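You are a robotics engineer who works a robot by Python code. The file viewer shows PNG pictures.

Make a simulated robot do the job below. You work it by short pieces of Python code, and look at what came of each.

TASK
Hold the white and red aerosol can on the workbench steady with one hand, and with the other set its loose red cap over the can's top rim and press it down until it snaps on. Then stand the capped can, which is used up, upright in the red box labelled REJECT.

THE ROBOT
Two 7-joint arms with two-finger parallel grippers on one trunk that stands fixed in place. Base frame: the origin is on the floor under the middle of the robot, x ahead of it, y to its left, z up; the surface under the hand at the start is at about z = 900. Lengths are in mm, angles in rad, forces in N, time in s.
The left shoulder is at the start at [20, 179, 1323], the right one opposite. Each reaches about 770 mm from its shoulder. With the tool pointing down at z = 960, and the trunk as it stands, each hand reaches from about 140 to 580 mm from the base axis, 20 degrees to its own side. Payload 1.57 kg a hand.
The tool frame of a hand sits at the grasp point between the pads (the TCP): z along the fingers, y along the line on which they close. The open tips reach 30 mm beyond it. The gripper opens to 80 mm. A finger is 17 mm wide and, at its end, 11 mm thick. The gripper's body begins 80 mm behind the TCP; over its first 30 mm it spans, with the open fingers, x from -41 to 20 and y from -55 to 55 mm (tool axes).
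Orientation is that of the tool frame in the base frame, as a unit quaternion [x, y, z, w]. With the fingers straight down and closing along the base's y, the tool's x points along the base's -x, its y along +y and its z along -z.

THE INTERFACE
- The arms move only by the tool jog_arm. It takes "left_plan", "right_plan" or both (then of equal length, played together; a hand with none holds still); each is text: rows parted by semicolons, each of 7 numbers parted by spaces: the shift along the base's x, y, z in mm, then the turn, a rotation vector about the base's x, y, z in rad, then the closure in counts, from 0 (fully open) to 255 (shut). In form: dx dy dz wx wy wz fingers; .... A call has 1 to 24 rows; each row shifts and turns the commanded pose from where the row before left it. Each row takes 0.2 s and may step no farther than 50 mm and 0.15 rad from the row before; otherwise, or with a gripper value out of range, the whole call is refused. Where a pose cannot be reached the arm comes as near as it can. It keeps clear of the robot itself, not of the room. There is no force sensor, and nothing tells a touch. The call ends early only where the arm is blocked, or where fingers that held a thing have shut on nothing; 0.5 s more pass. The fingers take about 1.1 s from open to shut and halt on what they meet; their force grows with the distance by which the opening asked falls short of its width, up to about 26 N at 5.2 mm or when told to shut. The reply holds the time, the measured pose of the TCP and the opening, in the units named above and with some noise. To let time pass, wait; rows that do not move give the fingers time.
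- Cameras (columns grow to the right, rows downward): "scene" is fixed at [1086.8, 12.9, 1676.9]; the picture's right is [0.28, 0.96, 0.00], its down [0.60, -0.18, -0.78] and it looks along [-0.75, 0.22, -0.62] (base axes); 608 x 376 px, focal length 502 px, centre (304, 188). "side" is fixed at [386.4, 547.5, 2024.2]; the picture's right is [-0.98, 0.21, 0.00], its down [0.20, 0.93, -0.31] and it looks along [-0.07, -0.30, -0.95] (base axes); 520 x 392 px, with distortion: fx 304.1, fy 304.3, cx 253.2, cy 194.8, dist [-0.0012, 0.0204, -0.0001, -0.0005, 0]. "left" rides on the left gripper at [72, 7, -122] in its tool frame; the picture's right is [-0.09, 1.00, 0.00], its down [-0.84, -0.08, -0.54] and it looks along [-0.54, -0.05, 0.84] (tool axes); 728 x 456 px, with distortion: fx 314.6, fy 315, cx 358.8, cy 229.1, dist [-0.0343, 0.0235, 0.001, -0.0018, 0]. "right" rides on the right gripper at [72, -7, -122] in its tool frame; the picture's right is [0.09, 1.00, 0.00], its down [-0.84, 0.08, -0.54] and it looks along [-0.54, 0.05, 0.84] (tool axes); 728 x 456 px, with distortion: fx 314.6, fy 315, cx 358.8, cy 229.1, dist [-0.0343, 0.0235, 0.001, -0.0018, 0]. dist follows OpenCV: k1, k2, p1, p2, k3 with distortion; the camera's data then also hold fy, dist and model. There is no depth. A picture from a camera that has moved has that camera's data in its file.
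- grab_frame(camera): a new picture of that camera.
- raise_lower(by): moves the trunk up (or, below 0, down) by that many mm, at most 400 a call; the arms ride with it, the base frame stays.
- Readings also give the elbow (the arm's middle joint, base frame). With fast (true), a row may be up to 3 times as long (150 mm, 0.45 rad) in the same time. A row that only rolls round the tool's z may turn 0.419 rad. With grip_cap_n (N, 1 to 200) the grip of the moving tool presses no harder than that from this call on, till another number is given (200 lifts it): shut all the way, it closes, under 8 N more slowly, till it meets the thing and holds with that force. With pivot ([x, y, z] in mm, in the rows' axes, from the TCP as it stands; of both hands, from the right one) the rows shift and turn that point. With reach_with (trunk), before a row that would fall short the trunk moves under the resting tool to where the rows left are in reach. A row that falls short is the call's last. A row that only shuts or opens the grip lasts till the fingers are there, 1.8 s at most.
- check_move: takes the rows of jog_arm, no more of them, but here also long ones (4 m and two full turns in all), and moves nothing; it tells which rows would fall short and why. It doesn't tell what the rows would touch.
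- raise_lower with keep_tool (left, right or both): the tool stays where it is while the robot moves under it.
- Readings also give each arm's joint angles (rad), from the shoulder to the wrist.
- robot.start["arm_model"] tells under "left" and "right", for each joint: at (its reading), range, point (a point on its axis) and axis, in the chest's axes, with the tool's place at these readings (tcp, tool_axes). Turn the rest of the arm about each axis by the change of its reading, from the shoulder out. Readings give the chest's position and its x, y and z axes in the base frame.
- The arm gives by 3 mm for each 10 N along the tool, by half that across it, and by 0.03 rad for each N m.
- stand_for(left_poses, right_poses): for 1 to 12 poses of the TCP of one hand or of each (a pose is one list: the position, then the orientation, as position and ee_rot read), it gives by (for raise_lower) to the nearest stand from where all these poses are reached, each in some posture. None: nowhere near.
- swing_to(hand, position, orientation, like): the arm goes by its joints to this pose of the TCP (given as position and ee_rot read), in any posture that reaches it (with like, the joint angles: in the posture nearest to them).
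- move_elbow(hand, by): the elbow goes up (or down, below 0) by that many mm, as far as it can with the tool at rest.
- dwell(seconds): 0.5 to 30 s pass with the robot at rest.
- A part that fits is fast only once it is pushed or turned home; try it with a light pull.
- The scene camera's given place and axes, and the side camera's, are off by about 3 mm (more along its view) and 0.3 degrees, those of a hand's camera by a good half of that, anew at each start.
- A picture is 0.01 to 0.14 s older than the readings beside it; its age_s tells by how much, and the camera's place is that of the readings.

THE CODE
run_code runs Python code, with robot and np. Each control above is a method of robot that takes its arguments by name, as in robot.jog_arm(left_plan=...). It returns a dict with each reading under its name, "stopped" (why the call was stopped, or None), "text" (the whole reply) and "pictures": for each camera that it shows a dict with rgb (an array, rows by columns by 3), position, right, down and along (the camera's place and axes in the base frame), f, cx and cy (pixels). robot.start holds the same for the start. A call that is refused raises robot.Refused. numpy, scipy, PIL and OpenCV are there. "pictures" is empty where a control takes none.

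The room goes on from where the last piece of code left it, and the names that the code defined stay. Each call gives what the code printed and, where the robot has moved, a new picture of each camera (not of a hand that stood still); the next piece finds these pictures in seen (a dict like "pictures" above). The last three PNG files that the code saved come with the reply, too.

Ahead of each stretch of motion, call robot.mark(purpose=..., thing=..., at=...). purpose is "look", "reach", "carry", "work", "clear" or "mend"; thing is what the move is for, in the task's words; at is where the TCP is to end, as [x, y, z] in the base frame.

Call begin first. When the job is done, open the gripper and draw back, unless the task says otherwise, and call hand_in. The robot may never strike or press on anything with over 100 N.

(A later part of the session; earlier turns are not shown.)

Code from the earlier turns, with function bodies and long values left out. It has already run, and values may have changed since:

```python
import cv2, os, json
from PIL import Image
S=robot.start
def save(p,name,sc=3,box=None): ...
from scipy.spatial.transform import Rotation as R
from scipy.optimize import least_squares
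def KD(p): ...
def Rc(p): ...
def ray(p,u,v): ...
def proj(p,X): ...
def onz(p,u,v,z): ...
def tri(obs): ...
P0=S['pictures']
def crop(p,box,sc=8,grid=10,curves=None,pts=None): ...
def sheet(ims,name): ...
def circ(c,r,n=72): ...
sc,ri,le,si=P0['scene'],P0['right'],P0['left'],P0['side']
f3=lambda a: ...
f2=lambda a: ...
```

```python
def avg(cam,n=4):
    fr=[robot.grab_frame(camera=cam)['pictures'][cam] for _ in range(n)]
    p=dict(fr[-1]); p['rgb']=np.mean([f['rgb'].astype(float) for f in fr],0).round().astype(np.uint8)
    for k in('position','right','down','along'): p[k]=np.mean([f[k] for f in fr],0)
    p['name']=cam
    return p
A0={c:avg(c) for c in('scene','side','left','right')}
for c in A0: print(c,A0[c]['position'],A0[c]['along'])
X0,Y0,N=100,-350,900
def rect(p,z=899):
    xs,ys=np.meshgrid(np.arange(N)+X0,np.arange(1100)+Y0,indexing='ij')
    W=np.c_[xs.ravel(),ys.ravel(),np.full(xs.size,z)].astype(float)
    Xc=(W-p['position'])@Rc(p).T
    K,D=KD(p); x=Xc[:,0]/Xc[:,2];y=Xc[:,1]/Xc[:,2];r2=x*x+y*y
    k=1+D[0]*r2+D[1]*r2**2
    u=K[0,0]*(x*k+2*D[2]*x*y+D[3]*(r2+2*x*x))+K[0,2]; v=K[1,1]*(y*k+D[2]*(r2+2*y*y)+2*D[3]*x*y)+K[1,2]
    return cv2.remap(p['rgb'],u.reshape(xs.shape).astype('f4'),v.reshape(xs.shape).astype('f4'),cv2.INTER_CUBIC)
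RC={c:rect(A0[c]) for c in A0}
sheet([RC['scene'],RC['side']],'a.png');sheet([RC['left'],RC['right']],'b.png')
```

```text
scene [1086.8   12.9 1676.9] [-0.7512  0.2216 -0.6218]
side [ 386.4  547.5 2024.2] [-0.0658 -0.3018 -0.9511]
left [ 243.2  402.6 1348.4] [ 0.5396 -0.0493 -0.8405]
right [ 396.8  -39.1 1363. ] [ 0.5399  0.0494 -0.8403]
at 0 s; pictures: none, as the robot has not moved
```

View /workdir/runs/start0/a.png

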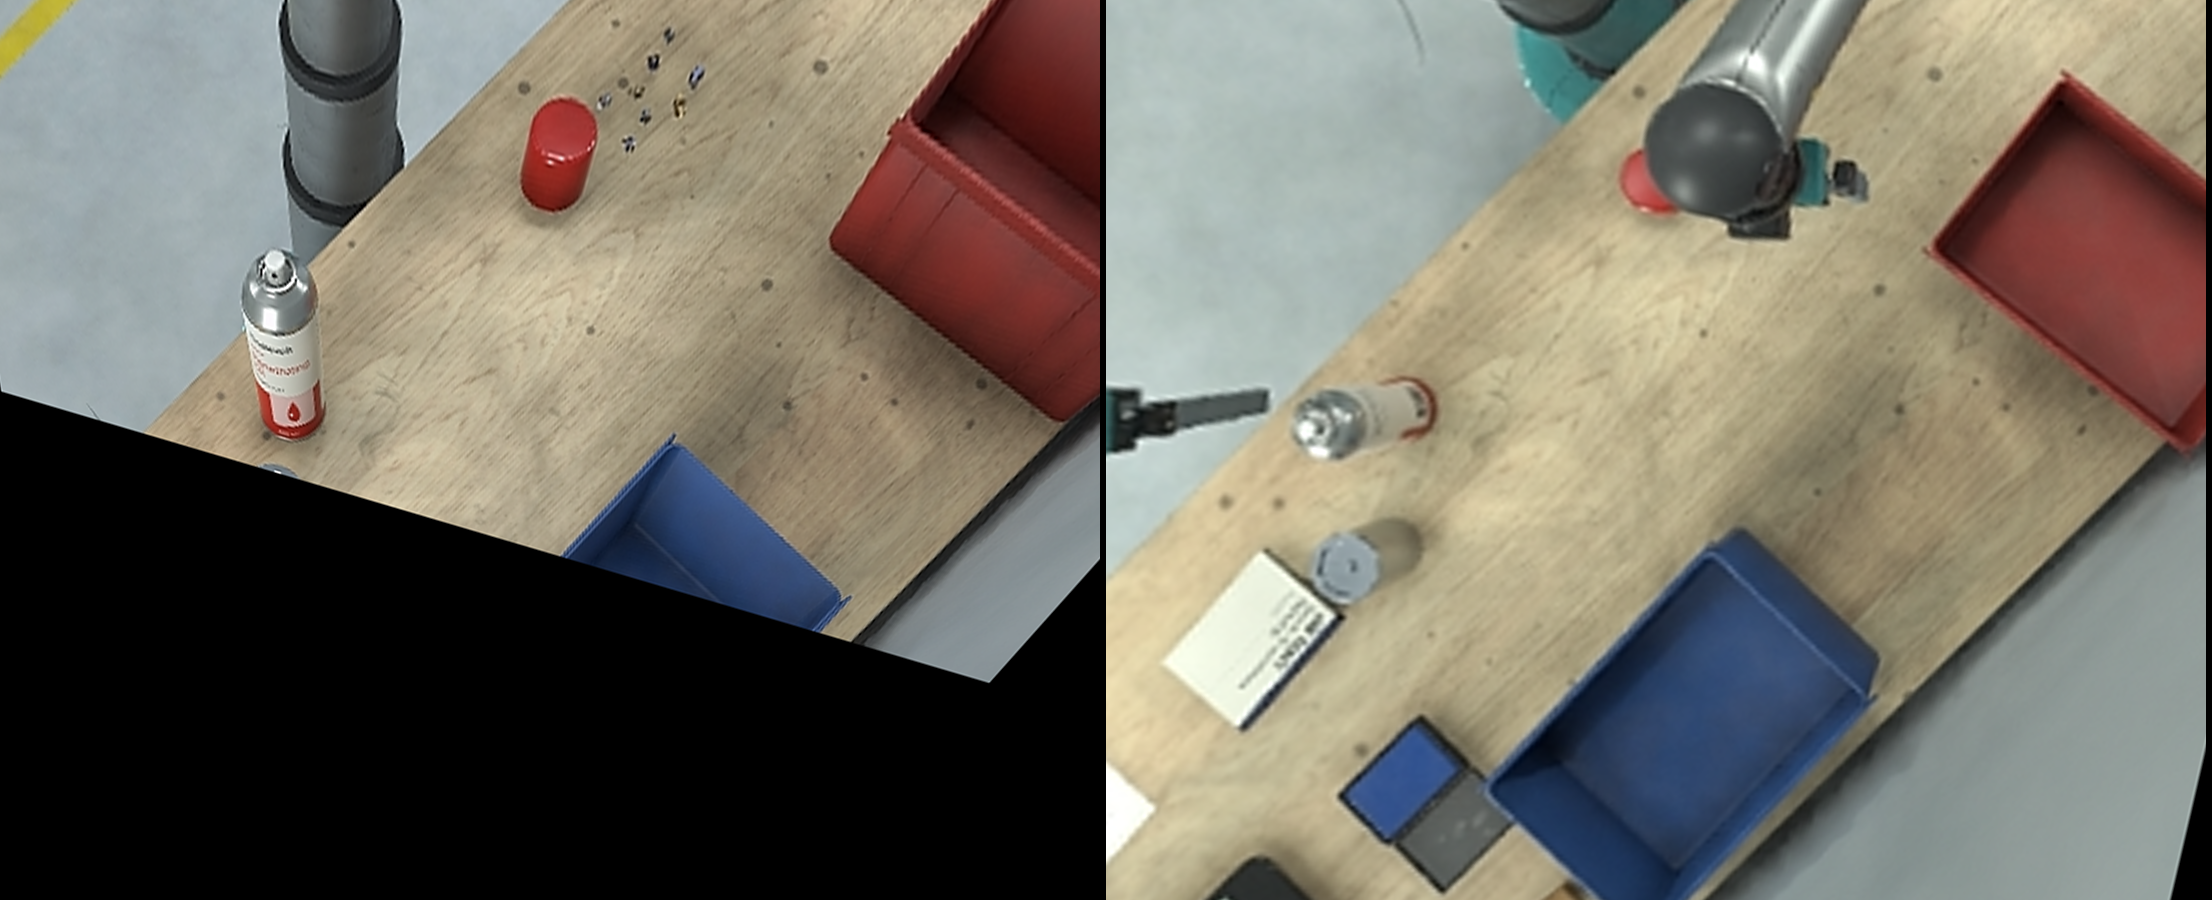

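View /workdir/runs/start0/b.png

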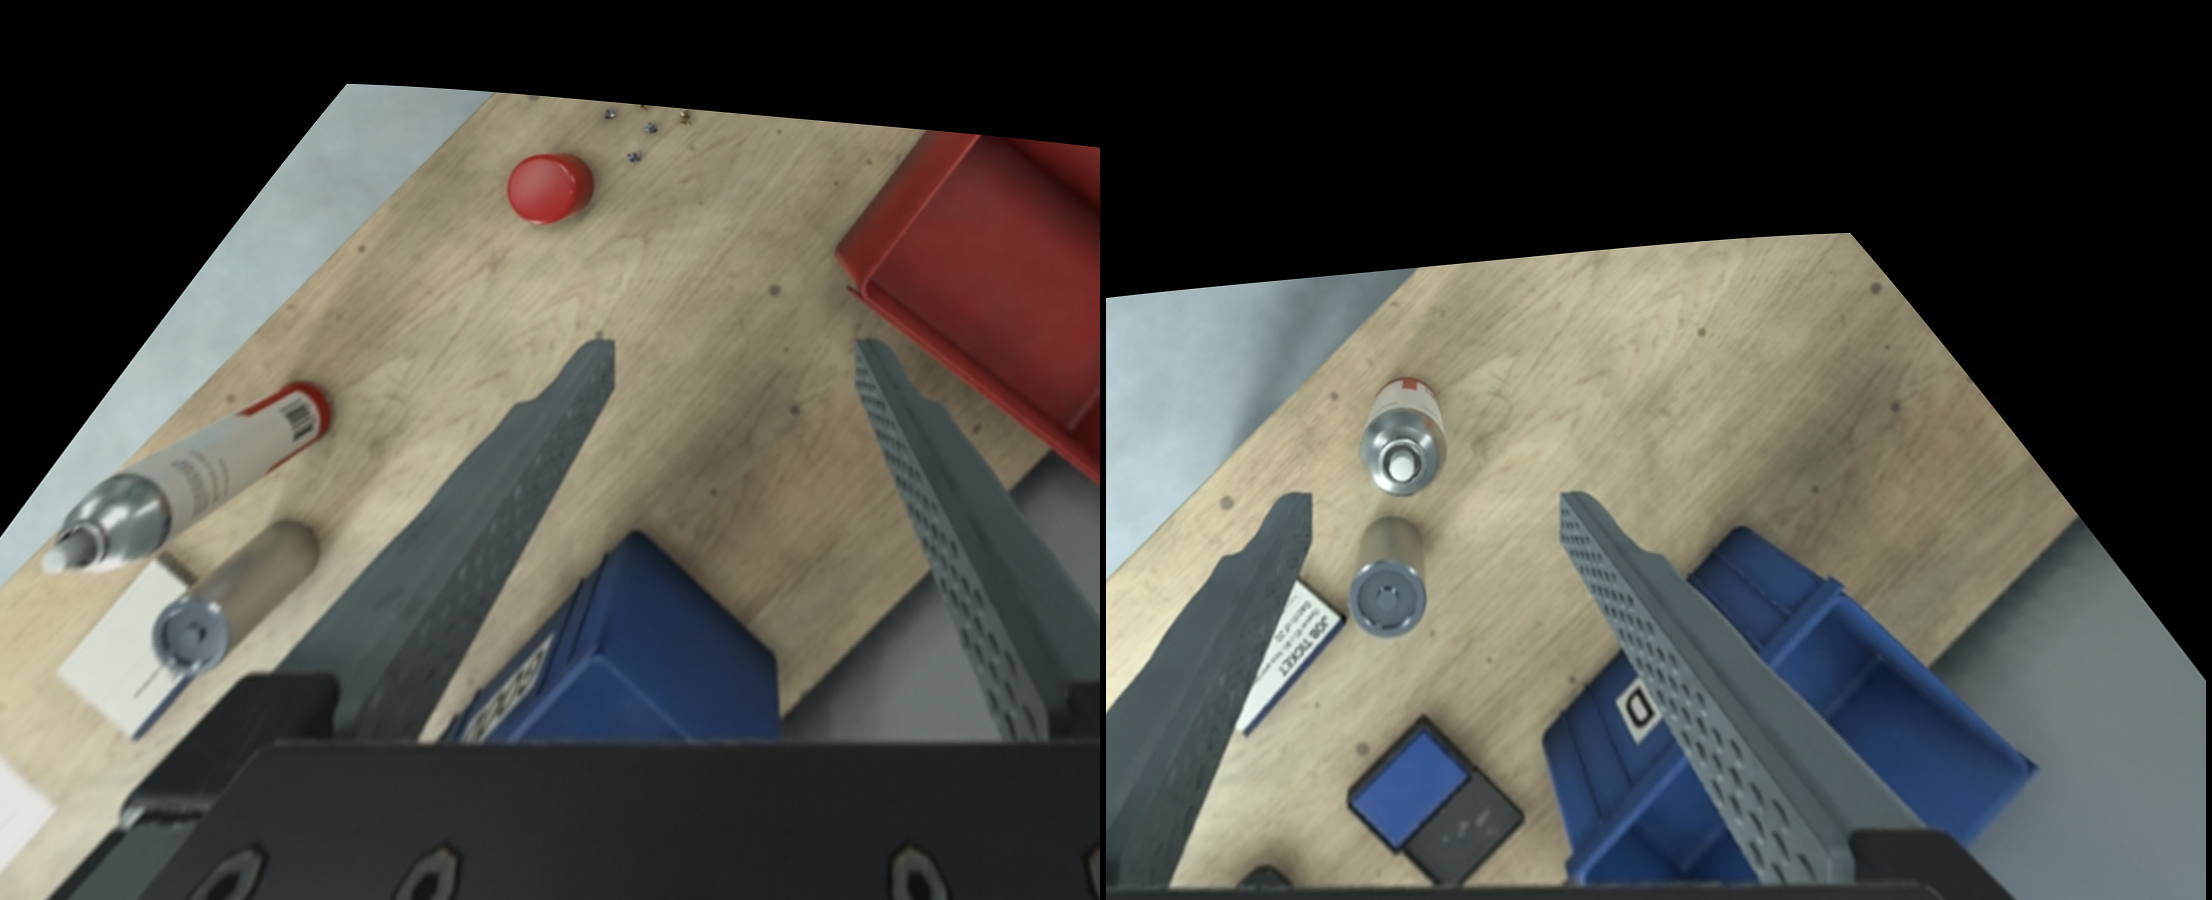

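```python
def band(im):
    g=np.log(im.astype('f4').mean(2)+5); return cv2.GaussianBlur(g,(0,0),1.8)-cv2.GaussianBlur(g,(0,0),7)
def wood(im):
    f=cv2.GaussianBlur(im.astype('f4'),(0,0),2); r,g,b=f[...,0],f[...,1],f[...,2]
    m=(r>70)&(r-b>12)&(r-g<40)&(g-b>8)
    return cv2.erode(m.astype('u1'),np.ones((15,15)))
def match(pa,pb,z=899,h=26,s=16,step=26,th=.62):
    ia,ib=rect(pa,z),rect(pb,z); a,b=band(ia),band(ib); ma,mb=wood(ia),wood(ib); out=[]
    for i in range(h+s,a.shape[0]-h-s,step):
        for j in range(h+s,a.shape[1]-h-s,step):
            if ma[i-h:i+h+1,j-h:j+h+1].min()==0 or mb[i-h:i+h+1,j-h:j+h+1].min()==0: continue
            c=cv2.matchTemplate(b[i-h-s:i+h+s+1,j-h-s:j+h+s+1],a[i-h:i+h+1,j-h:j+h+1],cv2.TM_CCOEFF_NORMED)
            k,l=np.unravel_index(c.argmax(),c.shape)
            if c.max()<th or min(k,l)<1 or max(k,l)>2*s-1: continue
            H=np.array([[c[k+1,l]+c[k-1,l]-2*c[k,l],(c[k+1,l+1]+c[k-1,l-1]-c[k+1,l-1]-c[k-1,l+1])/4],[0,c[k,l+1]+c[k,l-1]-2*c[k,l]]]);H[1,0]=H[0,1]
            if np.linalg.eigvalsh(H).max()>-.012: continue
            d=-np.linalg.solve(H,[(c[k+1,l]-c[k-1,l])/2,(c[k,l+1]-c[k,l-1])/2])
            Wa=[i+X0,j+Y0,z];Wb=[i+X0+k-s+d[0],j+Y0+l-s+d[1],z]
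            out.append(np.r_[proj(pa,Wa)[0],proj(pb,Wb)[0]])
    return np.array(out)
def corr(p,c):
    q=dict(p);M=Rc(p); q['position']=np.array(p['position'])+M.T@c[:3]
    M2=R.from_rotvec(c[3:]).as_matrix().T@M; q['right'],q['down'],q['along']=M2; return q
def rays(p,uv):
    K,D=KD(p); x=cv2.undistortPoints(np.array(uv,float).reshape(-1,1,2),K,D)[:,0]
    d=np.c_[x,np.ones(len(x))]@Rc(p); return d/np.linalg.norm(d,axis=1)[:,None]
def onzs(p,uv,z):
    d=rays(p,uv);o=np.array(p['position']);return o+d*((z-o[2])/d[:,2])[:,None]
names=['scene','side','left','right']
M=[]
import itertools
for a,b in itertools.combinations(names,2):
    m=match(A0[a],A0[b]); print(a,b,len(m))
    if len(m): M.append((A0[a],A0[b],m))
PT=[[(A0['scene'],159.7,283),(A0['right'],338.5,158),(A0['left'],35.3,307.3),(A0['side'],184,129.7)]]
def BA():
    views={}
    for pa,pb,m in M:
        for p in(pa,pb):
            if p['name'] in('left','right'): views.setdefault(id(p),len(views))
    nv=len(views)
    def cp(p,x):
        i=names.index(p['name']); c=x[6*i:6*i+6].copy()
        if id(p) in views: c=c+x[25+6*views[id(p)]:31+6*views[id(p)]]
        return corr(p,c)
    sig=np.r_[[3,3,5,.005,.005,.005]*2,[1.6,1.6,2.2,.003,.003,.003]*2,5,[.3,.3,.3,.001,.001,.001]*nv]
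    def res(y):
        x=y*sig;r=[y]
        for pa,pb,m in M:
            e=(onzs(cp(pa,x),m[:,:2],900+x[24])-onzs(cp(pb,x),m[:,2:],900+x[24]))[:,:2].ravel()/.7
            r.append(np.sign(e)*np.sqrt(2*np.log1p(e*e/2)))
        for ob in PT:
            o=[(cp(p,x),u,v) for p,u,v in ob];X=tri(o)[0]
            r+= [(proj(p,X)[0]-[u,v])/.6 for p,u,v in o]
        return np.concatenate(r)
    s=least_squares(res,np.zeros(len(sig))); x=s.x*sig
    sd=np.sqrt(np.diag(np.linalg.inv(s.jac.T@s.jac)))*sig
    for i,n in enumerate(names): print(n,x[6*i:6*i+3].round(1),x[6*i+3:6*i+6].round(4),sd[6*i:6*i+3].round(1))
    print('z',900+x[24],sd[24])
    for pa,pb,m in M:
        e=(onzs(cp(pa,x),m[:,:2],900+x[24])-onzs(cp(pb,x),m[:,2:],900+x[24]))[:,:2];print(pa['name'],pb['name'],len(m),np.median(np.abs(e),0).round(2))
    return (lambda p:cp(p,x)),900+x[24]
C,ZT=BA()
print(tri([(C(p),u,v) for p,u,v in PT[0]]))
print('cap top',tri([(C(A0['scene']),282.6,214.7),(C(A0['left']),202,86)]))
```

```text
scene side 193
scene left 126
scene right 115
side left 144
side right 186
left right 103
scene [ 2.4 -1.5  4. ] [-0.0038  0.007   0.002 ] [1.6 1.5 2.7]
side [1.1 0.7 2.1] [-0.0006 -0.0025 -0.0024] [1.6 1.5 2.6]
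left [-0.6 -0.7 -0.3] [-0.0026  0.      0.0018] [1.2 1.2 1.3]
right [-0.6  1.4  0.5] [-0.002   0.003   0.0034] [1.3 1.1 1.3]
z 898.9527310119116 1.8738197647595634
scene side 193 [0.11 0.09]
scene left 126 [0.1  0.07]
scene right 115 [0.1  0.11]
side left 144 [0.11 0.1 ]
side right 186 [0.1  0.12]
left right 103 [0.07 0.09]
(array([ 511.71331884,  -48.59825705, 1058.75756957]), [0.2, 0.1, 0.3, 0.5])
cap top (array([284.09543039, 211.12933491, 943.43453752]), [0.2, 0.2])
at 0 s; pictures: none, as the robot has not moved
```

```python
sc,si,le,ri=[C(A0[n]) for n in names]
def px(box,s,pts,off=0): return [((x-off+.5)/s-.5+box[0],(y+.5)/s-.5+box[1]) for x,y in pts]
def fitc(obs,x0,fix=None):
    def res(x):
        z=x[2] if fix is None else fix
        return np.concatenate([np.linalg.norm(onzs(p,uv,z)[:,:2]-x[:2],axis=1)-x[3] for p,uv in obs])
    s=least_squares(res,x0);return s.x.round(1),np.abs(s.fun).max().round(1)
rim=[(sc,px((130,270),8,[(120,285),(160,322),(240,342),(330,325),(400,270),(428,215)])),
     (ri,px((295,85),8,[(810,365),(880,295),(1000,260),(1110,285),(1200,360)],646)),
     (le,px((15,215),7,[(205,401),(300,417),(400,470),(465,540),(474,575)]))]
print('label top',fitc(rim,[511,-48,1020,30]))
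bot=[(sc,px((130,270),8,[(240,670),(290,703),(350,708),(430,680),(495,620),(516,550)])),
     (ri,px((295,85),8,[(890,165),(960,100),(1040,80),(1130,105),(1200,180)],646)),
     (le,px((15,215),7,[(600,72),(660,57),(750,85),(820,150),(843,205)]))]
print('bottom',fitc(bot,[511,-48,900,30]))
cb=[(sc,px((255,195),12,[(175,455),(220,505),(290,538),(345,543),(420,525),(490,480),(515,430)])),
    (le,px((165,45),10,[(1200,92),(1290,110),(1390,185),(1470,300),(1497,420),(1470,520)],726))]
print('cap bottom',fitc(cb,[284,211,900,30]),fitc(cb,[284,211,900,30],ZT))
can=np.array([511.7,-48.6]);cap=np.array([284.1,211.1])
cv=[circ([*can,ZT],30),circ([*can,1020],30),circ([*can,1058.7],7.5),circ([*can,1045],15)]
cc=[circ([*cap,ZT],32),circ([*cap,941],31.5)]
sheet([crop(sc,(130,270,210,376),8,curves=cv),crop(ri,(295,85,385,185),8,curves=cv),],'a.png')
sheet([crop(le,(15,215,145,325),7,curves=cv),crop(si,(140,115,215,170),10,curves=cv)],'b.png')
sheet([crop(sc,(255,195,315,250),12,curves=cc),crop(le,(165,45,255,125),10,curves=cc)],'c.png')
print('box')
print(tri([(sc,f3(1236),f3(566)),(si,f3(778),f3(813)),(le,f2(880),f2(283))]))
print(tri([(sc,f3(1287),f3(420)),(si,f3(950),f3(895))]))
print(tri([(sc,f3(1694),f3(668)),(si,f3(652),f3(1087)),(le,f2(1213),f2(513))]))
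print(onz(sc,f3(1692),f3(497),1012))
print('floor corners',onz(le,f2(1130),f2(423),902),onz(le,f2(1360),f2(225),902))
print('floor tri',tri([(le,f2(1360),f2(225)),(sc,f3(1640),f3(610)),(si,f3(826),f3(1150))]))
print('edge',onz(ri,25,346,ZT),onz(ri,361,0,ZT),onz(le,132,0,ZT))
```

```text
label top (array([ 511.5,  -48.1, 1025.9,   32.1]), np.float64(1.0))
bottom (array([511.8, -48.5, 901.2,  32.8]), np.float64(1.1))
cap bottom (array([284.8, 211.2, 899.4,  32.1]), np.float64(0.6)) (array([284.7, 211.3, 898.5,  31.9]), np.float64(0.6))
box
(array([ 354.10232616,  480.61169285, 1009.22324753]), [2.6, 2.2, 1.5])
(array([ 194.93694535,  602.17530219, 1009.64804601]), [0.5, 0.5])
(array([ 534.62064738,  715.56368453, 1010.57352331]), [2.3, 3.2, 1.8])
[ 379.05875213  840.94679009 1012.        ]
floor corners [526.9048349  718.20202418 902.        ] [380.37617466 833.97959943 902.        ]
floor tri (array([378.63484632, 830.83132603, 904.38066405]), [1.0, 2.6, 3.4])
edge [1083.56446907 -745.19798597  898.95273101] [369.99883876 -37.19888518 898.95273101] [192.12219923 142.93955221 898.95273101]
at 0 s; pictures: a.png, b.png, c.png
```

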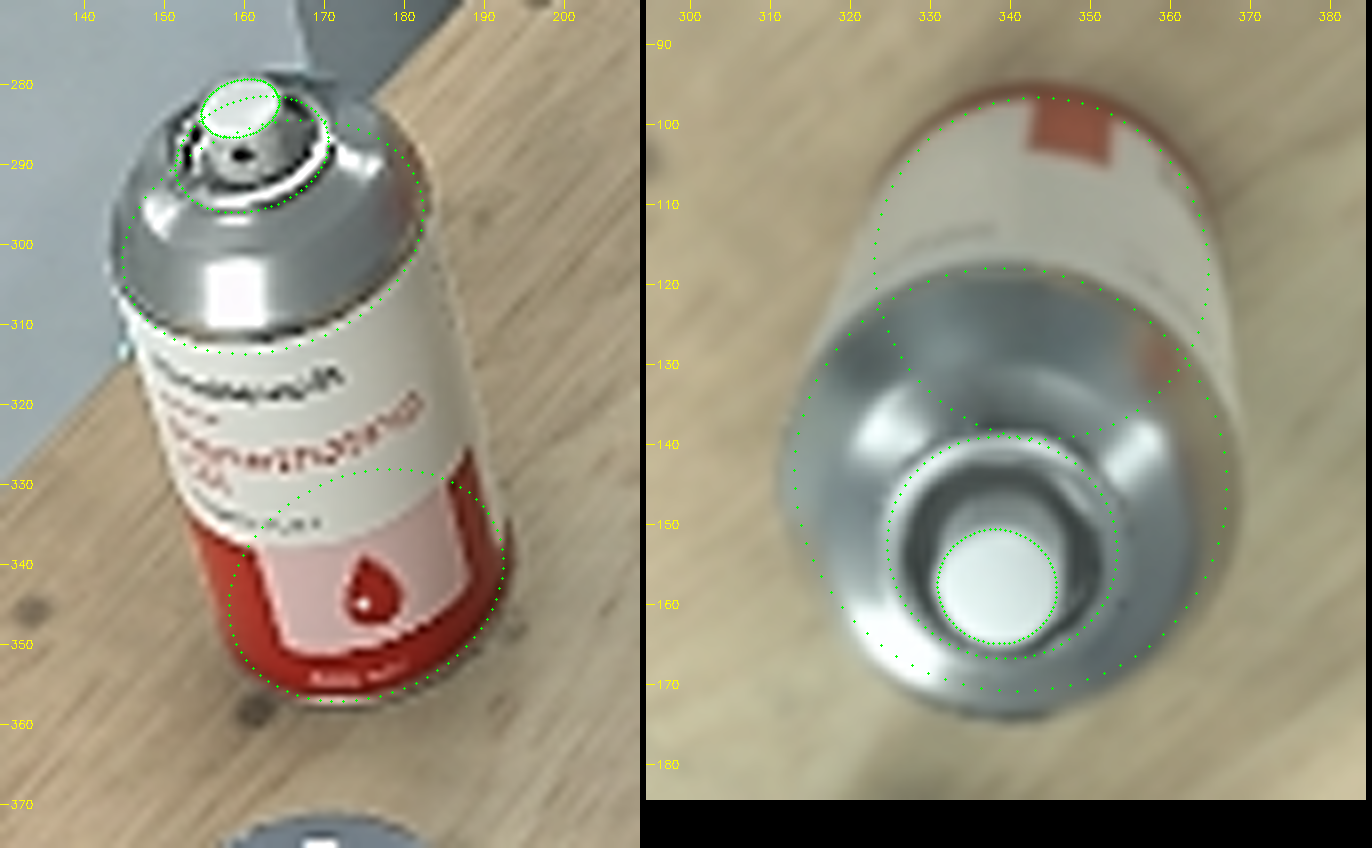

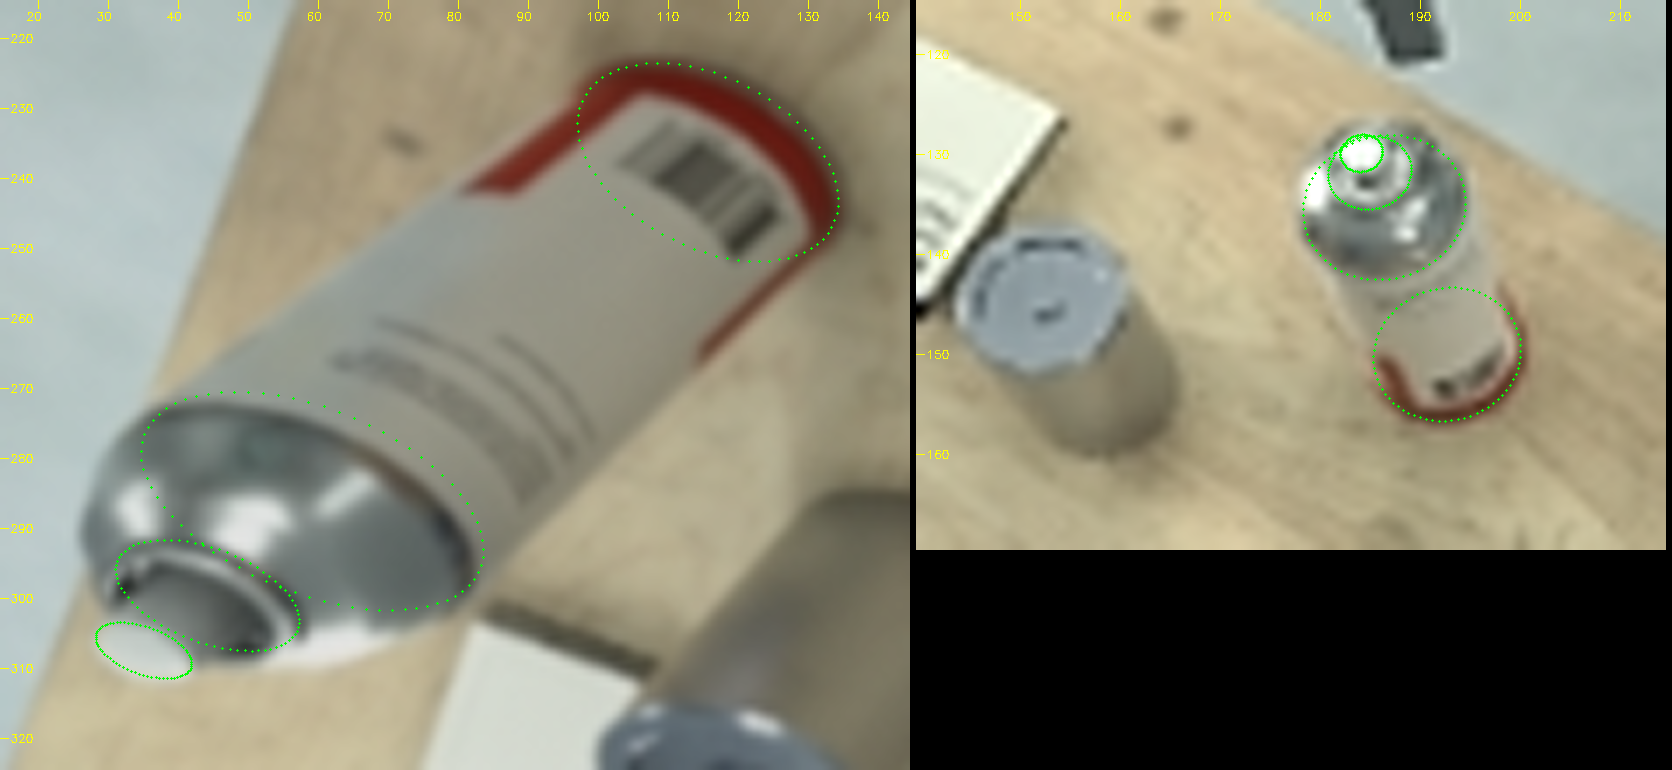

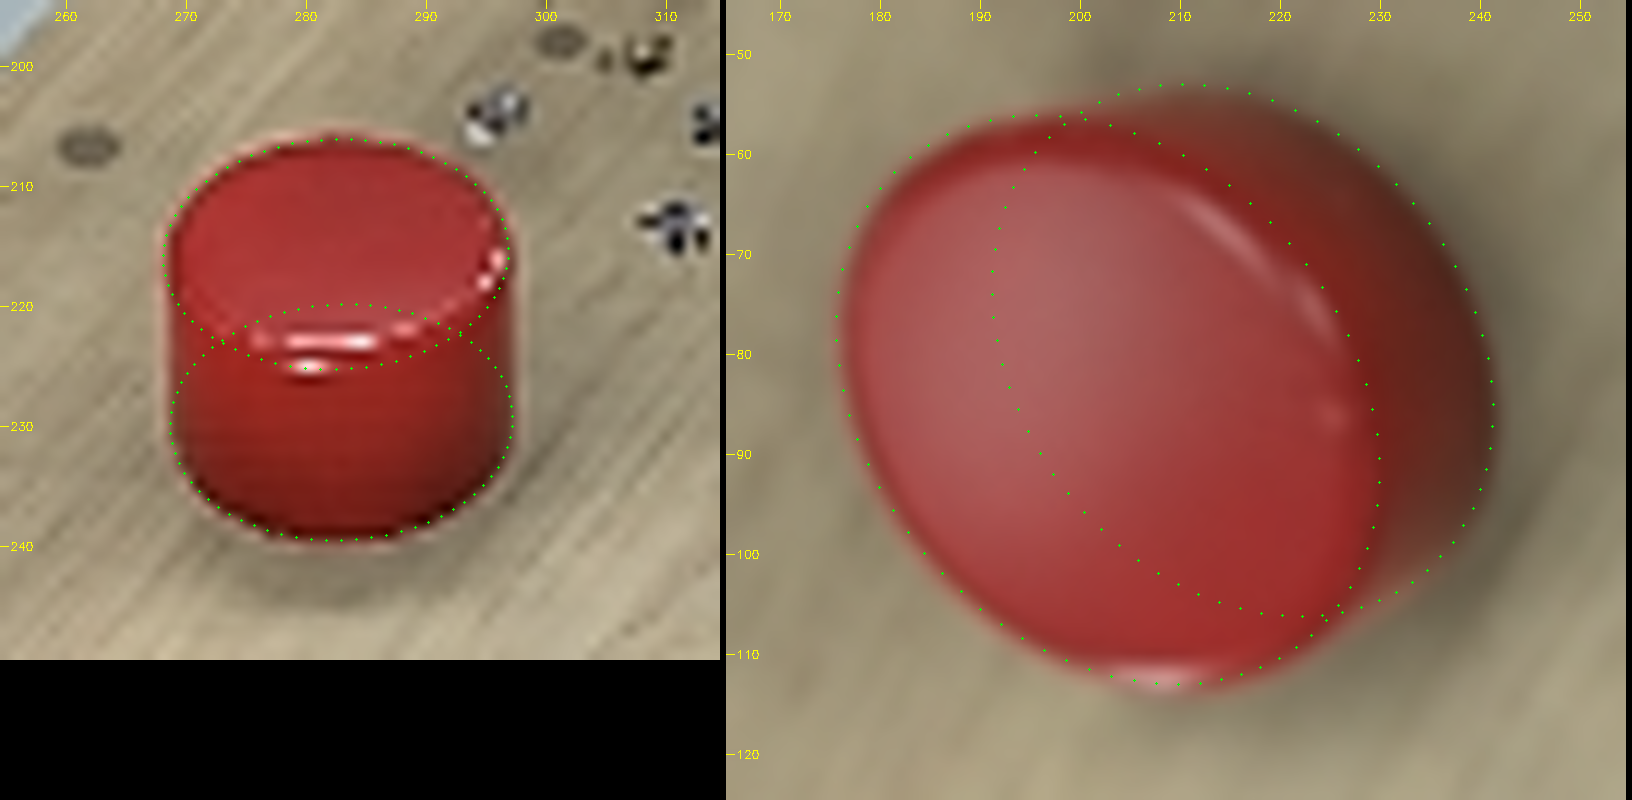

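```python
can=np.array([511.7,-48.5]);cap=np.array([284.5,211.2])
RD=R.from_quat([0,1,0,0])
CMD={'left':[np.array(S['left_position'],float),R.from_quat(S['left_ee_rot'])],'right':[np.array(S['right_position'],float),R.from_quat(S['right_ee_rot'])]}
from math import comb
def path(p0,r0,ctrl,r1,n,g,g0=None,rot_end=1.0):
    Pn=[np.array(p0,float)]+[np.array(c,float) for c in ctrl];k=len(Pn)-1
    tt=np.linspace(0,1,400);B=sum(comb(k,i)*((1-tt)**(k-i)*tt**i)[:,None]*Pn[i] for i in range(k+1))
    L=np.r_[0,np.cumsum(np.linalg.norm(np.diff(B,axis=0),axis=1))]+1e-9*tt
    ez=lambda t:.35*t+.65*(3*t*t-2*t**3)
    t=np.linspace(0,1,n+1);s=ez(t);sr=ez(np.clip(t/rot_end,0,1))
    Q=np.c_[[np.interp(s*L[-1],L,B[:,i]) for i in range(3)]].T
    w=(r1*r0.inv()).as_rotvec()
    return [np.r_[Q[i+1]-Q[i],w*(sr[i+1]-sr[i]),g if g0 is None else g0+(g-g0)*t[i+1]] for i in range(n)]
def txt(rows): return '; '.join(' '.join(f'{v:.4f}' for v in r[:6])+f' {int(round(r[6]))}' for r in rows)
def run(h,rows,**kw):
    r=robot.jog_arm(**{h+'_plan':txt(rows)},**kw)
    for q in rows: CMD[h][0]=CMD[h][0]+np.array(q[:3]);CMD[h][1]=R.from_rotvec(q[3:6])*CMD[h][1]
    print(r['text']);print('cmd',CMD[h][0].round(1),'err',(np.array(r[h+'_position'])-CMD[h][0]).round(1),(R.from_quat(r[h+'_ee_rot'])*CMD[h][1].inv()).as_rotvec().round(4))
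    return r
RR=R.from_euler('z',45,degrees=True)*R.from_euler('y',-70,degrees=True)*RD
zr=RR.as_matrix()[:,2];print(RR.as_matrix())
G=np.r_[can,962];PRE=G-85*zr
rowsR=path(*CMD['right'],[[425,-125,1060],PRE],RR,14,0)
print(np.array(rowsR).round(2))
print(robot.check_move(right_plan=txt(rowsR+path(PRE,RR,[G],RR,4,0)))['text'])
p0=CMD['left'][0]
wp=[p0,[*cap,1020],[*cap,937],[*cap,1100],[*can,1110],[*can,1050],[*can,1210],[400,300,1210],[322,603,1210],[322,603,1062]]
print(robot.check_move(left_plan=txt([np.r_[np.array(b)-np.array(a),0,0,0,0] for a,b in zip(wp,wp[1:])]))['text'])
```

```text
[[-2.41844763e-01 -7.07106781e-01  6.64463024e-01]
 [-2.41844763e-01  7.07106781e-01  6.64463024e-01]
 [-9.39692621e-01 -5.55111512e-17 -3.42020143e-01]]
[[-1.970e+00 -4.140e+00 -8.050e+00  2.000e-02 -4.000e-02  2.000e-02
   0.000e+00]
 [-2.860e+00 -6.100e+00 -1.210e+01  2.000e-02 -6.000e-02  4.000e-02
   0.000e+00]
 [-3.500e+00 -7.640e+00 -1.554e+01  3.000e-02 -8.000e-02  4.000e-02
   0.000e+00]
 [-3.870e+00 -8.720e+00 -1.840e+01  4.000e-02 -9.000e-02  5.000e-02
   0.000e+00]
 [-3.950e+00 -9.320e+00 -2.067e+01  4.000e-02 -1.000e-01  6.000e-02
   0.000e+00]
 [-3.720e+00 -9.440e+00 -2.234e+01  4.000e-02 -1.100e-01  6.000e-02
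   0.000e+00]
 [-3.190e+00 -9.050e+00 -2.341e+01  5.000e-02 -1.100e-01  6.000e-02
   0.000e+00]
 [-2.340e+00 -8.150e+00 -2.384e+01  5.000e-02 -1.100e-01  6.000e-02
   0.000e+00]
 [-1.190e+00 -6.730e+00 -2.357e+01  4.000e-02 -1.100e-01  6.000e-02
   0.000e+00]
 [ 2.200e-01 -4.820e+00 -2.249e+01  4.000e-02 -1.000e-01  6.000e-02
   0.000e+00]
 [ 1.750e+00 -2.570e+00 -2.047e+01  4.000e-02 -9.000e-02  5.000e-02
   0.000e+00]
 [ 3.090e+00 -2.900e-01 -1.737e+01  3.000e-02 -8.000e-02  4.000e-02
   0.000e+00]
 [ 3.760e+00  1.440e+00 -1.324e+01  2.000e-02 -6.000e-02  4.000e-02
   0.000e+00]
 [ 3.280e+00  1.950e+00 -8.440e+00  2.000e-02 -4.000e-02  2.000e-02
   0.000e+00]]
every row is in reach
left hand would fall short: row 4, 5, 6, 7 (row 4: the arm would meet the other arm; short by 124.0 mm and 0.0 rad; another posture of the arm reaches the last pose; with reach_with the robot looks for a place from which the rows are in reach)
at 0 s; pictures: scene, side
```

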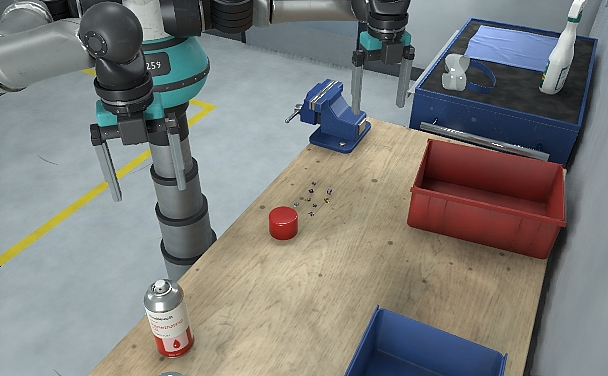

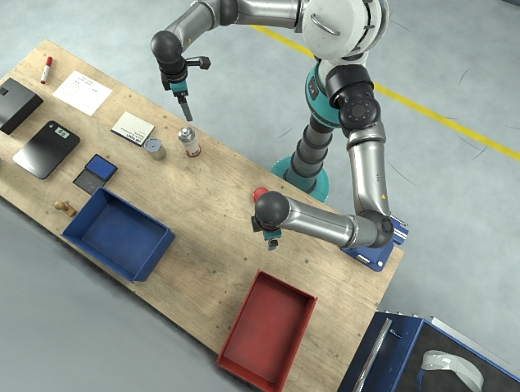

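```python
Z=np.zeros(7)
rr=[np.r_[PRE-CMD['right'][0],(RR*CMD['right'][1].inv()).as_rotvec(),0],np.r_[G-PRE,0,0,0,0]]
ll=[np.r_[np.array(b)-np.array(a),0,0,0,0] for a,b in zip(wp,wp[1:])]
print(robot.check_move(left_plan=txt([Z,Z]+ll),right_plan=txt(rr+[Z]*len(ll)))['text'])
print(robot.stand_for(left_poses=[[*w,0,1,0,0] for w in wp[1:]],right_poses=[[*G,*RR.as_quat()]]*len(wp[1:]))['text'])
```

```text
every row is in reach
by: None
at 0 s; pictures: scene, side
```

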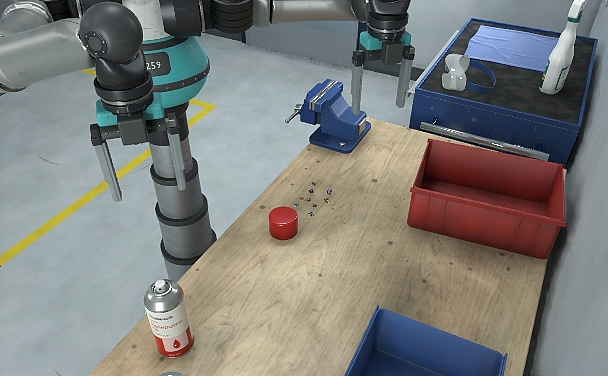

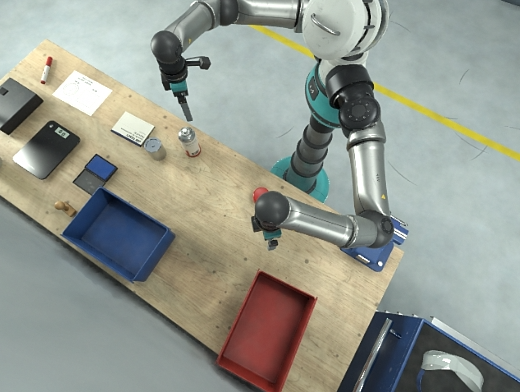

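```python
for w in wp[1:]:
    print(np.round(w),robot.stand_for(left_poses=[[*map(float,w),0,1,0,0]])['text'])
print(robot.stand_for(right_poses=[[*G,*RR.as_quat()]])['text'])
for w in wp[4:7]:
    print(np.round(w),robot.stand_for(left_poses=[[*map(float,w),0,1,0,0]],right_poses=[[*G,*RR.as_quat()]])['text'])
def FK(h,q,chest=(0.6,-0.1,1322.2)):
    m=S['arm_model'][h];T=np.eye(4);pts=[]
    for a,p,ax,qq in zip(m['at'],m['point'],m['axis'],q):
        pts.append((T@np.r_[p,1])[:3]+chest)
        Rm=R.from_rotvec(np.array(ax)/np.linalg.norm(ax)*(qq-a)).as_matrix();E=np.eye(4);E[:3,:3]=Rm;E[:3,3]=np.array(p)-Rm@p;T=T@E
    return np.array(pts),(T@np.r_[m['tcp'],1])[:3]+chest,T[:3,:3]@np.array(m['tool_axes']).T
for e in (0.04,.2,.3,.4,.5,.6,.7,.8,.9):
    q=list(S['left_joint angles']);q[3]=e;p=FK('left',q)[0];print(e,np.linalg.norm(p[5]-p[1]).round(1))
```

```text
[ 284.  211. 1020.] by: 0.0
[284. 211. 937.] by: 0.0
[ 284.  211. 1100.] by: 0.0
[ 512.  -48. 1110.] by: None
[ 512.  -48. 1050.] by: None
[ 512.  -48. 1210.] by: None
[ 400  300 1210] by: 0.0
[ 322  603 1210] by: 100.0
[ 322  603 1062] by: 0.0
by: -100.0
[ 512.  -48. 1110.] by: None
[ 512.  -48. 1050.] by: None
[ 512.  -48. 1210.] by: None
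0.04 561.0
0.2 562.8
0.3 562.2
0.4 560.1
0.5 556.6
0.6 551.8
0.7 545.5
0.8 537.9
0.9 529.0
at 0 s; pictures: scene, side
```

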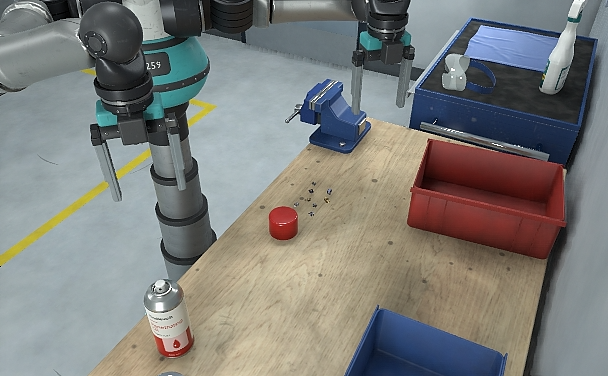

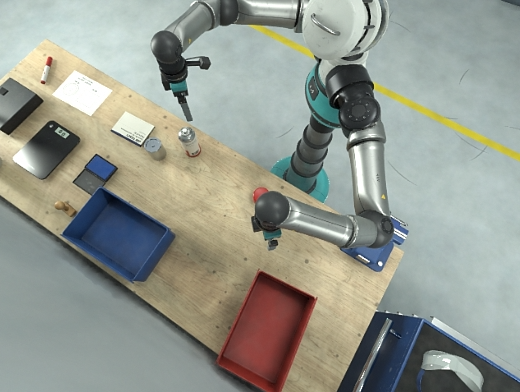

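```python
def sim(h,q,poses):
    q=np.array(q,float);rg=np.array(S['arm_model'][h]['range']);out=[]
    for p,r in poses:
        q0=np.clip(q,rg[:,0]+1e-3,rg[:,1]-1e-3)
        def res(x):
            _,t,Rm=FK(h,x);return np.r_[t-p,300*(R.from_matrix(Rm)*r.inv()).as_rotvec(),2*(x-q0)]
        s=least_squares(res,q0,bounds=(rg[:,0],rg[:,1]));q=s.x;out.append((q,np.linalg.norm(s.fun[:6]),FK(h,q)[0][3]))
    return out
def poses(p,r,rows):
    o=[]
    for q in rows: p=p+q[:3];r=R.from_rotvec(q[3:6])*r;o.append((p,r))
    return o
for q,e,el in sim('right',S['right_joint angles'],poses(*CMD['right'],rowsR+path(PRE,RR,[G],RR,4,0)))[::2]: print(q.round(2),round(e,2),el.round())
rl=sum([path(a,RD,[b],RD,5,0) for a,b in zip(wp,wp[1:])],[])
print()
for q,e,el in sim('left',S['left_joint angles'],poses(*CMD['left'],rl))[4::5]: print(q.round(2),round(e,2),el.round())
for d in (8,15,25):
    l2=ll[:5]+[np.r_[d*.9,-d*.42,0,0,0,0,0]]
    print(d,robot.check_move(left_plan=txt([Z,Z]+l2),right_plan=txt(rr+[Z]*len(l2)))['text'])
```

```text
[ 1.66  0.31 -1.27  1.33 -1.6   1.87 -2.14] 0.0 [ 304. -242. 1355.]
[ 1.57  0.47 -1.26  1.61 -1.68  1.73 -2.14] 0.01 [ 293. -287. 1330.]
[ 1.43  0.67 -1.27  1.9  -1.85  1.51 -2.17] 0.01 [ 264. -340. 1297.]
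[ 1.24  0.89 -1.29  2.11 -2.11  1.19 -2.26] 0.01 [ 216. -389. 1264.]
[ 1.02  1.05 -1.34  2.15 -2.41  0.77 -2.34] 0.01 [ 167. -418. 1239.]
[ 0.77  1.08 -1.3   2.02 -2.71  0.37 -2.36] 0.01 [ 139. -423. 1212.]
[ 0.57  1.01 -1.18  1.84 -2.86  0.09 -2.43] 0.01 [ 126. -411. 1179.]
[ 0.57  0.92 -1.18  1.72 -2.86  0.02 -2.49] 0.0 [ 137. -395. 1162.]
[ 0.67  0.75 -1.26  1.53 -2.86  0.   -2.49] 0.01 [ 171. -358. 1146.]

[ 0.78  1.14 -1.06  2.3   1.2  -1.6   1.06] 0.0 [ 131.  434. 1231.]
[ 0.64  1.08 -1.17  2.14  1.   -1.43  1.02] 0.0 [ 126.  423. 1201.]
[ 0.96  1.15 -0.94  2.36  1.45 -1.78  1.12] 0.0 [ 144.  436. 1257.]
[ 1.42 -0.1  -1.2   0.76  1.19 -1.72  0.8 ] 0.04 [ 306.  125. 1291.]
[ 1.33 -0.11 -1.24  0.71  1.15 -1.61  0.77] 0.0 [ 301.  120. 1262.]
[ 1.63 -0.15 -1.14  0.63  1.25 -1.86  0.75] 0.01 [ 303.  109. 1351.]
[ 1.4   1.05 -1.    1.71  1.54 -2.    0.63] 0.0 [ 185.  421. 1309.]
[ 1.51  1.33 -1.01  0.89  1.23 -1.94 -0.51] 0.02 [ 114.  456. 1331.]
[ 1.09  1.39 -1.15  0.96  1.53 -1.48 -0.45] 0.0 [  94.  461. 1297.]
8 every row is in reach
15 every row is in reach
25 left hand would fall short: row 8 (row 8: the arm is stretched; short by 8.0 mm and 0.0 rad; no clear posture reaches the last pose from here; with reach_with the robot looks for a place from which the rows are in reach)
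at 0 s; pictures: scene, side
```

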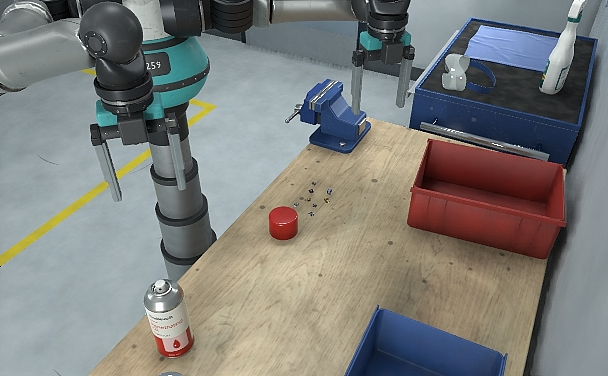

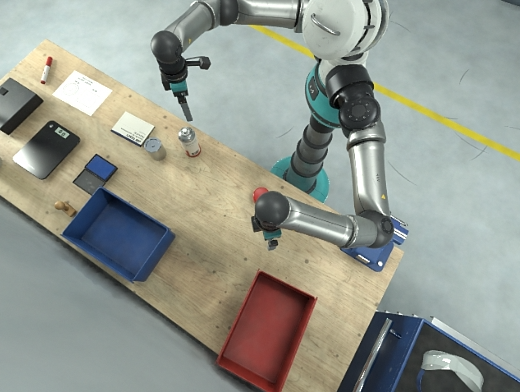

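```python
for az,pt in[(55,20),(60,20),(65,20),(55,25),(60,25),(65,25),(70,25),(60,30),(70,20)]:
    Rr=R.from_euler('z',az,degrees=True)*R.from_euler('y',pt-90,degrees=True)*RD
    z=Rr.as_matrix()[:,2];g=np.r_[can,955];pre=g-85*z
    rw=path(*CMD['right'],[pre-45*z+[0,0,50],pre],Rr,15,0)+path(pre,Rr,[g],Rr,4,0)
    o=sim('right',S['right_joint angles'],poses(*CMD['right'],rw))
    print(az,pt,o[14][0].round(2),o[-1][0].round(2),robot.check_move(right_plan=txt(rw))['text'],'cam',(g+Rr.apply([72,-7,-122])).round())
```

```text
55 20 [ 1.23  0.92 -2.06  1.57 -2.2  -0.42 -2.87] [ 1.15  0.64 -2.    1.3  -2.15 -0.4  -2.85] every row is in reach cam [ 438. -167.  929.]
60 20 [ 1.4   0.81 -2.34  1.46 -2.18 -0.61 -2.78] [ 1.28  0.56 -2.25  1.21 -2.1  -0.58 -2.76] every row is in reach cam [ 448. -173.  929.]
65 20 [ 1.45  0.73 -2.45  1.34 -2.25 -0.75 -2.66] [ 1.32  0.49 -2.36  1.11 -2.17 -0.7  -2.64] right hand would fall short: row 10, 11, 12, 13, 14 (row 10: joint 7 at its end (1 is at the shoulder); short by 17.0 mm and 0.105 rad; another posture of the arm reaches the last pose; with reach_with the robot looks for a place from which the rows are in reach) cam [ 459. -178.  929.]
55 25 [ 1.36  0.91 -2.17  1.63 -2.12 -0.32 -2.88] [ 1.24  0.63 -2.09  1.35 -2.06 -0.32 -2.87] every row is in reach cam [ 437. -168.  941.]
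60 25 [ 1.53  0.78 -2.46  1.53 -2.11 -0.53 -2.78] [ 1.37  0.53 -2.36  1.27 -2.03 -0.51 -2.76] every row is in reach cam [ 447. -174.  941.]
65 25 [ 1.48  0.79 -2.36  1.41 -2.44 -0.58 -2.51] [ 1.32  0.54 -2.27  1.17 -2.37 -0.55 -2.51] right hand would fall short: row 10, 11, 12, 13, 14, 15 (row 10: joint 7 at its end (1 is at the shoulder); short by 16.0 mm and 0.087 rad; another posture of the arm reaches the last pose; with reach_with the robot looks for a place from which the rows are in reach) cam [ 458. -179.  941.]
70 25 [ 1.44  0.75 -2.31  1.28 -2.64 -0.69 -2.35] [ 1.3   0.52 -2.23  1.07 -2.58 -0.65 -2.35] right hand would fall short: row 9, 10, 11, 12, 13, 14, 15 (row 9: joint 7 at its end (1 is at the shoulder); short by 6.0 mm and 0.035 rad; another posture of the arm reaches the last pose; with reach_with the robot looks for a place from which the rows are in reach) cam [ 470. -183.  941.]
60 30 [ 1.64  0.75 -2.53  1.58 -2.08 -0.44 -2.75] [ 1.45  0.51 -2.42  1.31 -2.01 -0.43 -2.73] every row is in reach cam [ 447. -175.  954.]
70 20 [ 1.3   0.77 -2.16  1.2  -2.69 -0.78 -2.37] [ 1.2   0.53 -2.1   0.99 -2.63 -0.72 -2.36] right hand would fall short: row 9, 10, 11, 12, 13, 14, 15 (row 9: joint 7 at its end (1 is at the shoulder); short by 7.0 mm and 0.052 rad; another posture of the arm reaches the last pose; with reach_with the robot looks for a place from which the rows are in reach) cam [ 471. -182.  929.]
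at 0 s; pictures: scene, side
```

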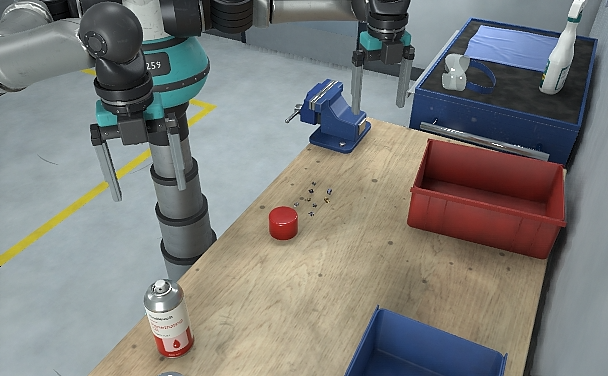

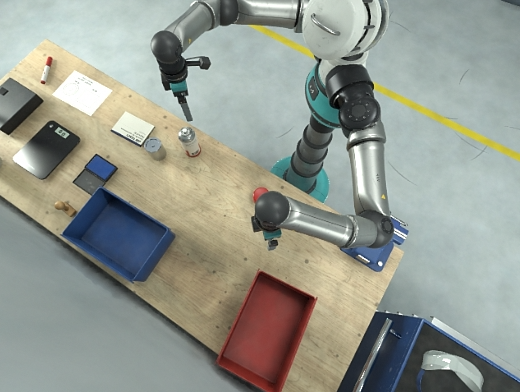

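```python
for az,pt in[(10,20),(20,20),(25,20),(30,20),(10,25),(20,25),(25,25),(30,25),(20,30)]:
    Rr=R.from_euler('z',az,degrees=True)*R.from_euler('y',pt-90,degrees=True)*RD
    z=Rr.as_matrix()[:,2];g=np.r_[can,955];pre=g-85*z
    rw=path(*CMD['right'],[pre-45*z+[0,0,50],pre],Rr,15,0)+path(pre,Rr,[g],Rr,4,0)
    o=sim('right',S['right_joint angles'],poses(*CMD['right'],rw))
    print(az,pt,o[14][0].round(2),o[-1][0].round(2),robot.check_move(right_plan=txt(rw))['text'],'cam',(g+Rr.apply([72,-7,-122])).round(),robot.stand_for(right_poses=[[*g,*Rr.as_quat()]])['text'])
```

```text
10 20 [ 1.64  0.01 -2.57  2.   -2.86  1.55 -0.59] [ 1.56 -0.   -2.57  1.6  -2.86  1.22 -0.69] right hand would fall short: row 11, 12, 13, 14, 15 (row 11: joint 5 at its end (1 is at the shoulder); short by 18.0 mm and 0.087 rad; another posture of the arm reaches the last pose; with reach_with the robot looks for a place from which the rows are in reach) cam [376. -80. 929.] by: 0.0
20 20 [-0.1   0.42 -0.36  1.97 -2.86  0.5  -3.  ] [ 0.18  0.31 -0.49  1.58 -2.86  0.38 -3.  ] right hand would fall short: row 10, 11, 12, 13, 14, 15 (row 10: joint 5 at its end (1 is at the shoulder); short by 3.0 mm and 0.017 rad; another posture of the arm reaches the last pose; with reach_with the robot looks for a place from which the rows are in reach) cam [ 383. -103.  929.] by: 0.0
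25 20 [-0.08  0.46 -0.4   1.96 -2.86  0.46 -3.  ] [ 0.19  0.34 -0.54  1.58 -2.86  0.36 -3.  ] right hand would fall short: row 11, 12, 13, 14, 15 (row 11: joint 5 at its end (1 is at the shoulder); short by 20.0 mm and 0.087 rad; another posture of the arm reaches the last pose; with reach_with the robot looks for a place from which the rows are in reach) cam [ 388. -114.  929.] by: 0.0
30 20 [-0.01  0.6  -0.51  1.93 -2.86  0.39 -2.9 ] [ 0.25  0.42 -0.65  1.57 -2.84  0.31 -2.95] every row is in reach cam [ 395. -124.  929.] by: 0.0
10 25 [ 1.69  0.06 -2.57  2.03 -2.86  1.44 -0.62] [ 1.59  0.04 -2.57  1.62 -2.86  1.13 -0.72] right hand would fall short: row 11, 12, 13, 14, 15 (row 11: joint 5 at its end (1 is at the shoulder); short by 8.0 mm and 0.035 rad; another posture of the arm reaches the last pose; with reach_with the robot looks for a place from which the rows are in reach) cam [374. -80. 941.] by: 0.0
20 25 [-0.06  0.4  -0.36  2.02 -2.86  0.68 -3.  ] [ 0.2   0.3  -0.49  1.62 -2.86  0.53 -3.  ] right hand would fall short: row 11, 12, 13, 14, 15 (row 11: joint 5 at its end (1 is at the shoulder); short by 11.0 mm and 0.052 rad; another posture of the arm reaches the last pose; with reach_with the robot looks for a place from which the rows are in reach) cam [ 382. -103.  941.] by: 0.0
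25 25 [-0.04  0.44 -0.4   2.01 -2.86  0.64 -3.  ] [ 0.21  0.33 -0.53  1.62 -2.86  0.51 -3.  ] right hand would fall short: row 11, 12, 13, 14, 15, 17 (row 11: joint 5 at its end (1 is at the shoulder); short by 5.0 mm and 0.017 rad; another posture of the arm reaches the last pose; with reach_with the robot looks for a place from which the rows are in reach) cam [ 387. -114.  941.] by: 0.0
30 25 [ 0.07  0.65 -0.57  1.98 -2.86  0.54 -2.81] [ 0.3   0.45 -0.69  1.6  -2.84  0.44 -2.89] every row is in reach cam [ 393. -125.  941.] by: 0.0
20 30 [-0.01  0.37 -0.35  2.05 -2.86  0.85 -3.  ] [ 0.23  0.29 -0.48  1.64 -2.86  0.67 -3.  ] right hand would fall short: row 12, 13, 14, 15 (row 12: joint 5 at its end (1 is at the shoulder); short by 14.0 mm and 0.07 rad; another posture of the arm reaches the last pose; with reach_with the robot looks for a place from which the rows are in reach) cam [ 381. -104.  954.] by: 0.0
at 0 s; pictures: scene, side
```

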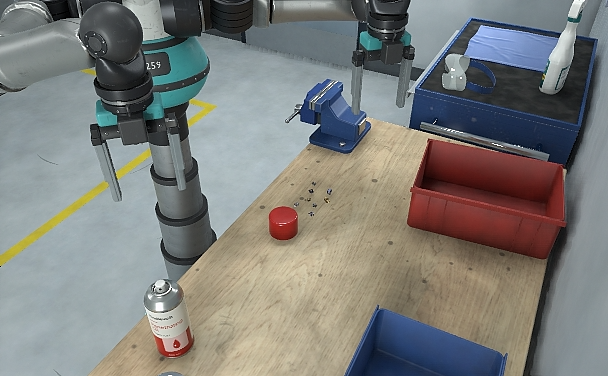

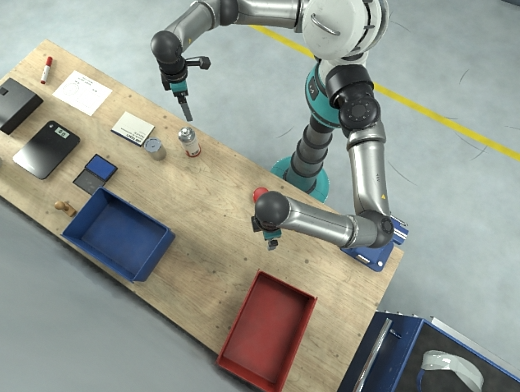

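```python
def side(az,pt): return R.from_euler('z',az,degrees=True)*R.from_euler('y',pt-90,degrees=True)*RD*R.from_euler('z',180,degrees=True)
for az,pt in[(25,6),(35,6),(45,6),(55,6),(60,6),(45,12),(55,12)]:
    Rr=side(az,pt)
    z=Rr.as_matrix()[:,2];g=np.r_[can,972];pre=g-85*z
    rw=path(*CMD['right'],[pre-45*z+[0,0,60],pre],Rr,24,0);r2=path(pre,Rr,[g],Rr,4,0)
    o=sim('right',S['right_joint angles'],poses(*CMD['right'],rw+r2))
    ck=[a+b for a,b in zip(rw[::2],rw[1::2])]+r2
    print(az,pt,o[23][0].round(2),o[-1][0].round(2),o[-1][2].round(),robot.check_move(right_plan=txt(ck))['text'],'cam',(g+Rr.apply([72,-7,-122])).round(),robot.stand_for(right_poses=[[*g,*Rr.as_quat()]])['text'])
```

```text
25 6 [-0.18  0.34 -0.34  1.81 -2.22  0.06 -0.67] [ 0.1   0.24 -0.44  1.5  -2.21  0.04 -0.68] [  75. -236. 1040.] every row is in reach cam [ 406.  -90. 1056.] by: 0.0
35 6 [-0.07  0.54 -0.42  1.72 -0.94  0.17 -1.77] [ 0.2   0.37 -0.54  1.44 -0.97  0.16 -1.77] [  99. -272. 1056.] every row is in reach cam [ 414. -108. 1056.] by: -100.0
45 6 [ 0.07  0.64 -0.5   1.58 -0.7   0.39 -1.89] [ 0.31  0.45 -0.63  1.33 -0.76  0.36 -1.88] [ 124. -292. 1072.] every row is in reach cam [ 426. -124. 1056.] by: -100.0
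55 6 [ 0.24  0.69 -0.59  1.39 -0.62  0.65 -1.91] [ 0.42  0.48 -0.7   1.18 -0.7   0.6  -1.9 ] [ 150. -297. 1088.] every row is in reach cam [ 441. -138. 1056.] by: -100.0
60 6 [ 0.33  0.68 -0.63  1.26 -0.62  0.79 -1.91] [ 0.49  0.47 -0.73  1.08 -0.69  0.73 -1.91] [ 165. -294. 1095.] every row is in reach cam [ 449. -144. 1056.] by: -100.0
45 12 [ 0.16  0.78 -0.65  1.69 -0.88  0.23 -1.58] [ 0.39  0.56 -0.8   1.42 -0.94  0.22 -1.57] [ 138. -316. 1092.] every row is in reach cam [ 433. -117. 1068.] by: -100.0
55 12 [ 0.29  0.78 -0.68  1.5  -0.75  0.52 -1.7 ] [ 0.47  0.55 -0.8   1.27 -0.83  0.49 -1.69] [ 156. -313. 1100.] every row is in reach cam [ 446. -130. 1068.] by: -100.0
at 0 s; pictures: scene, side
```

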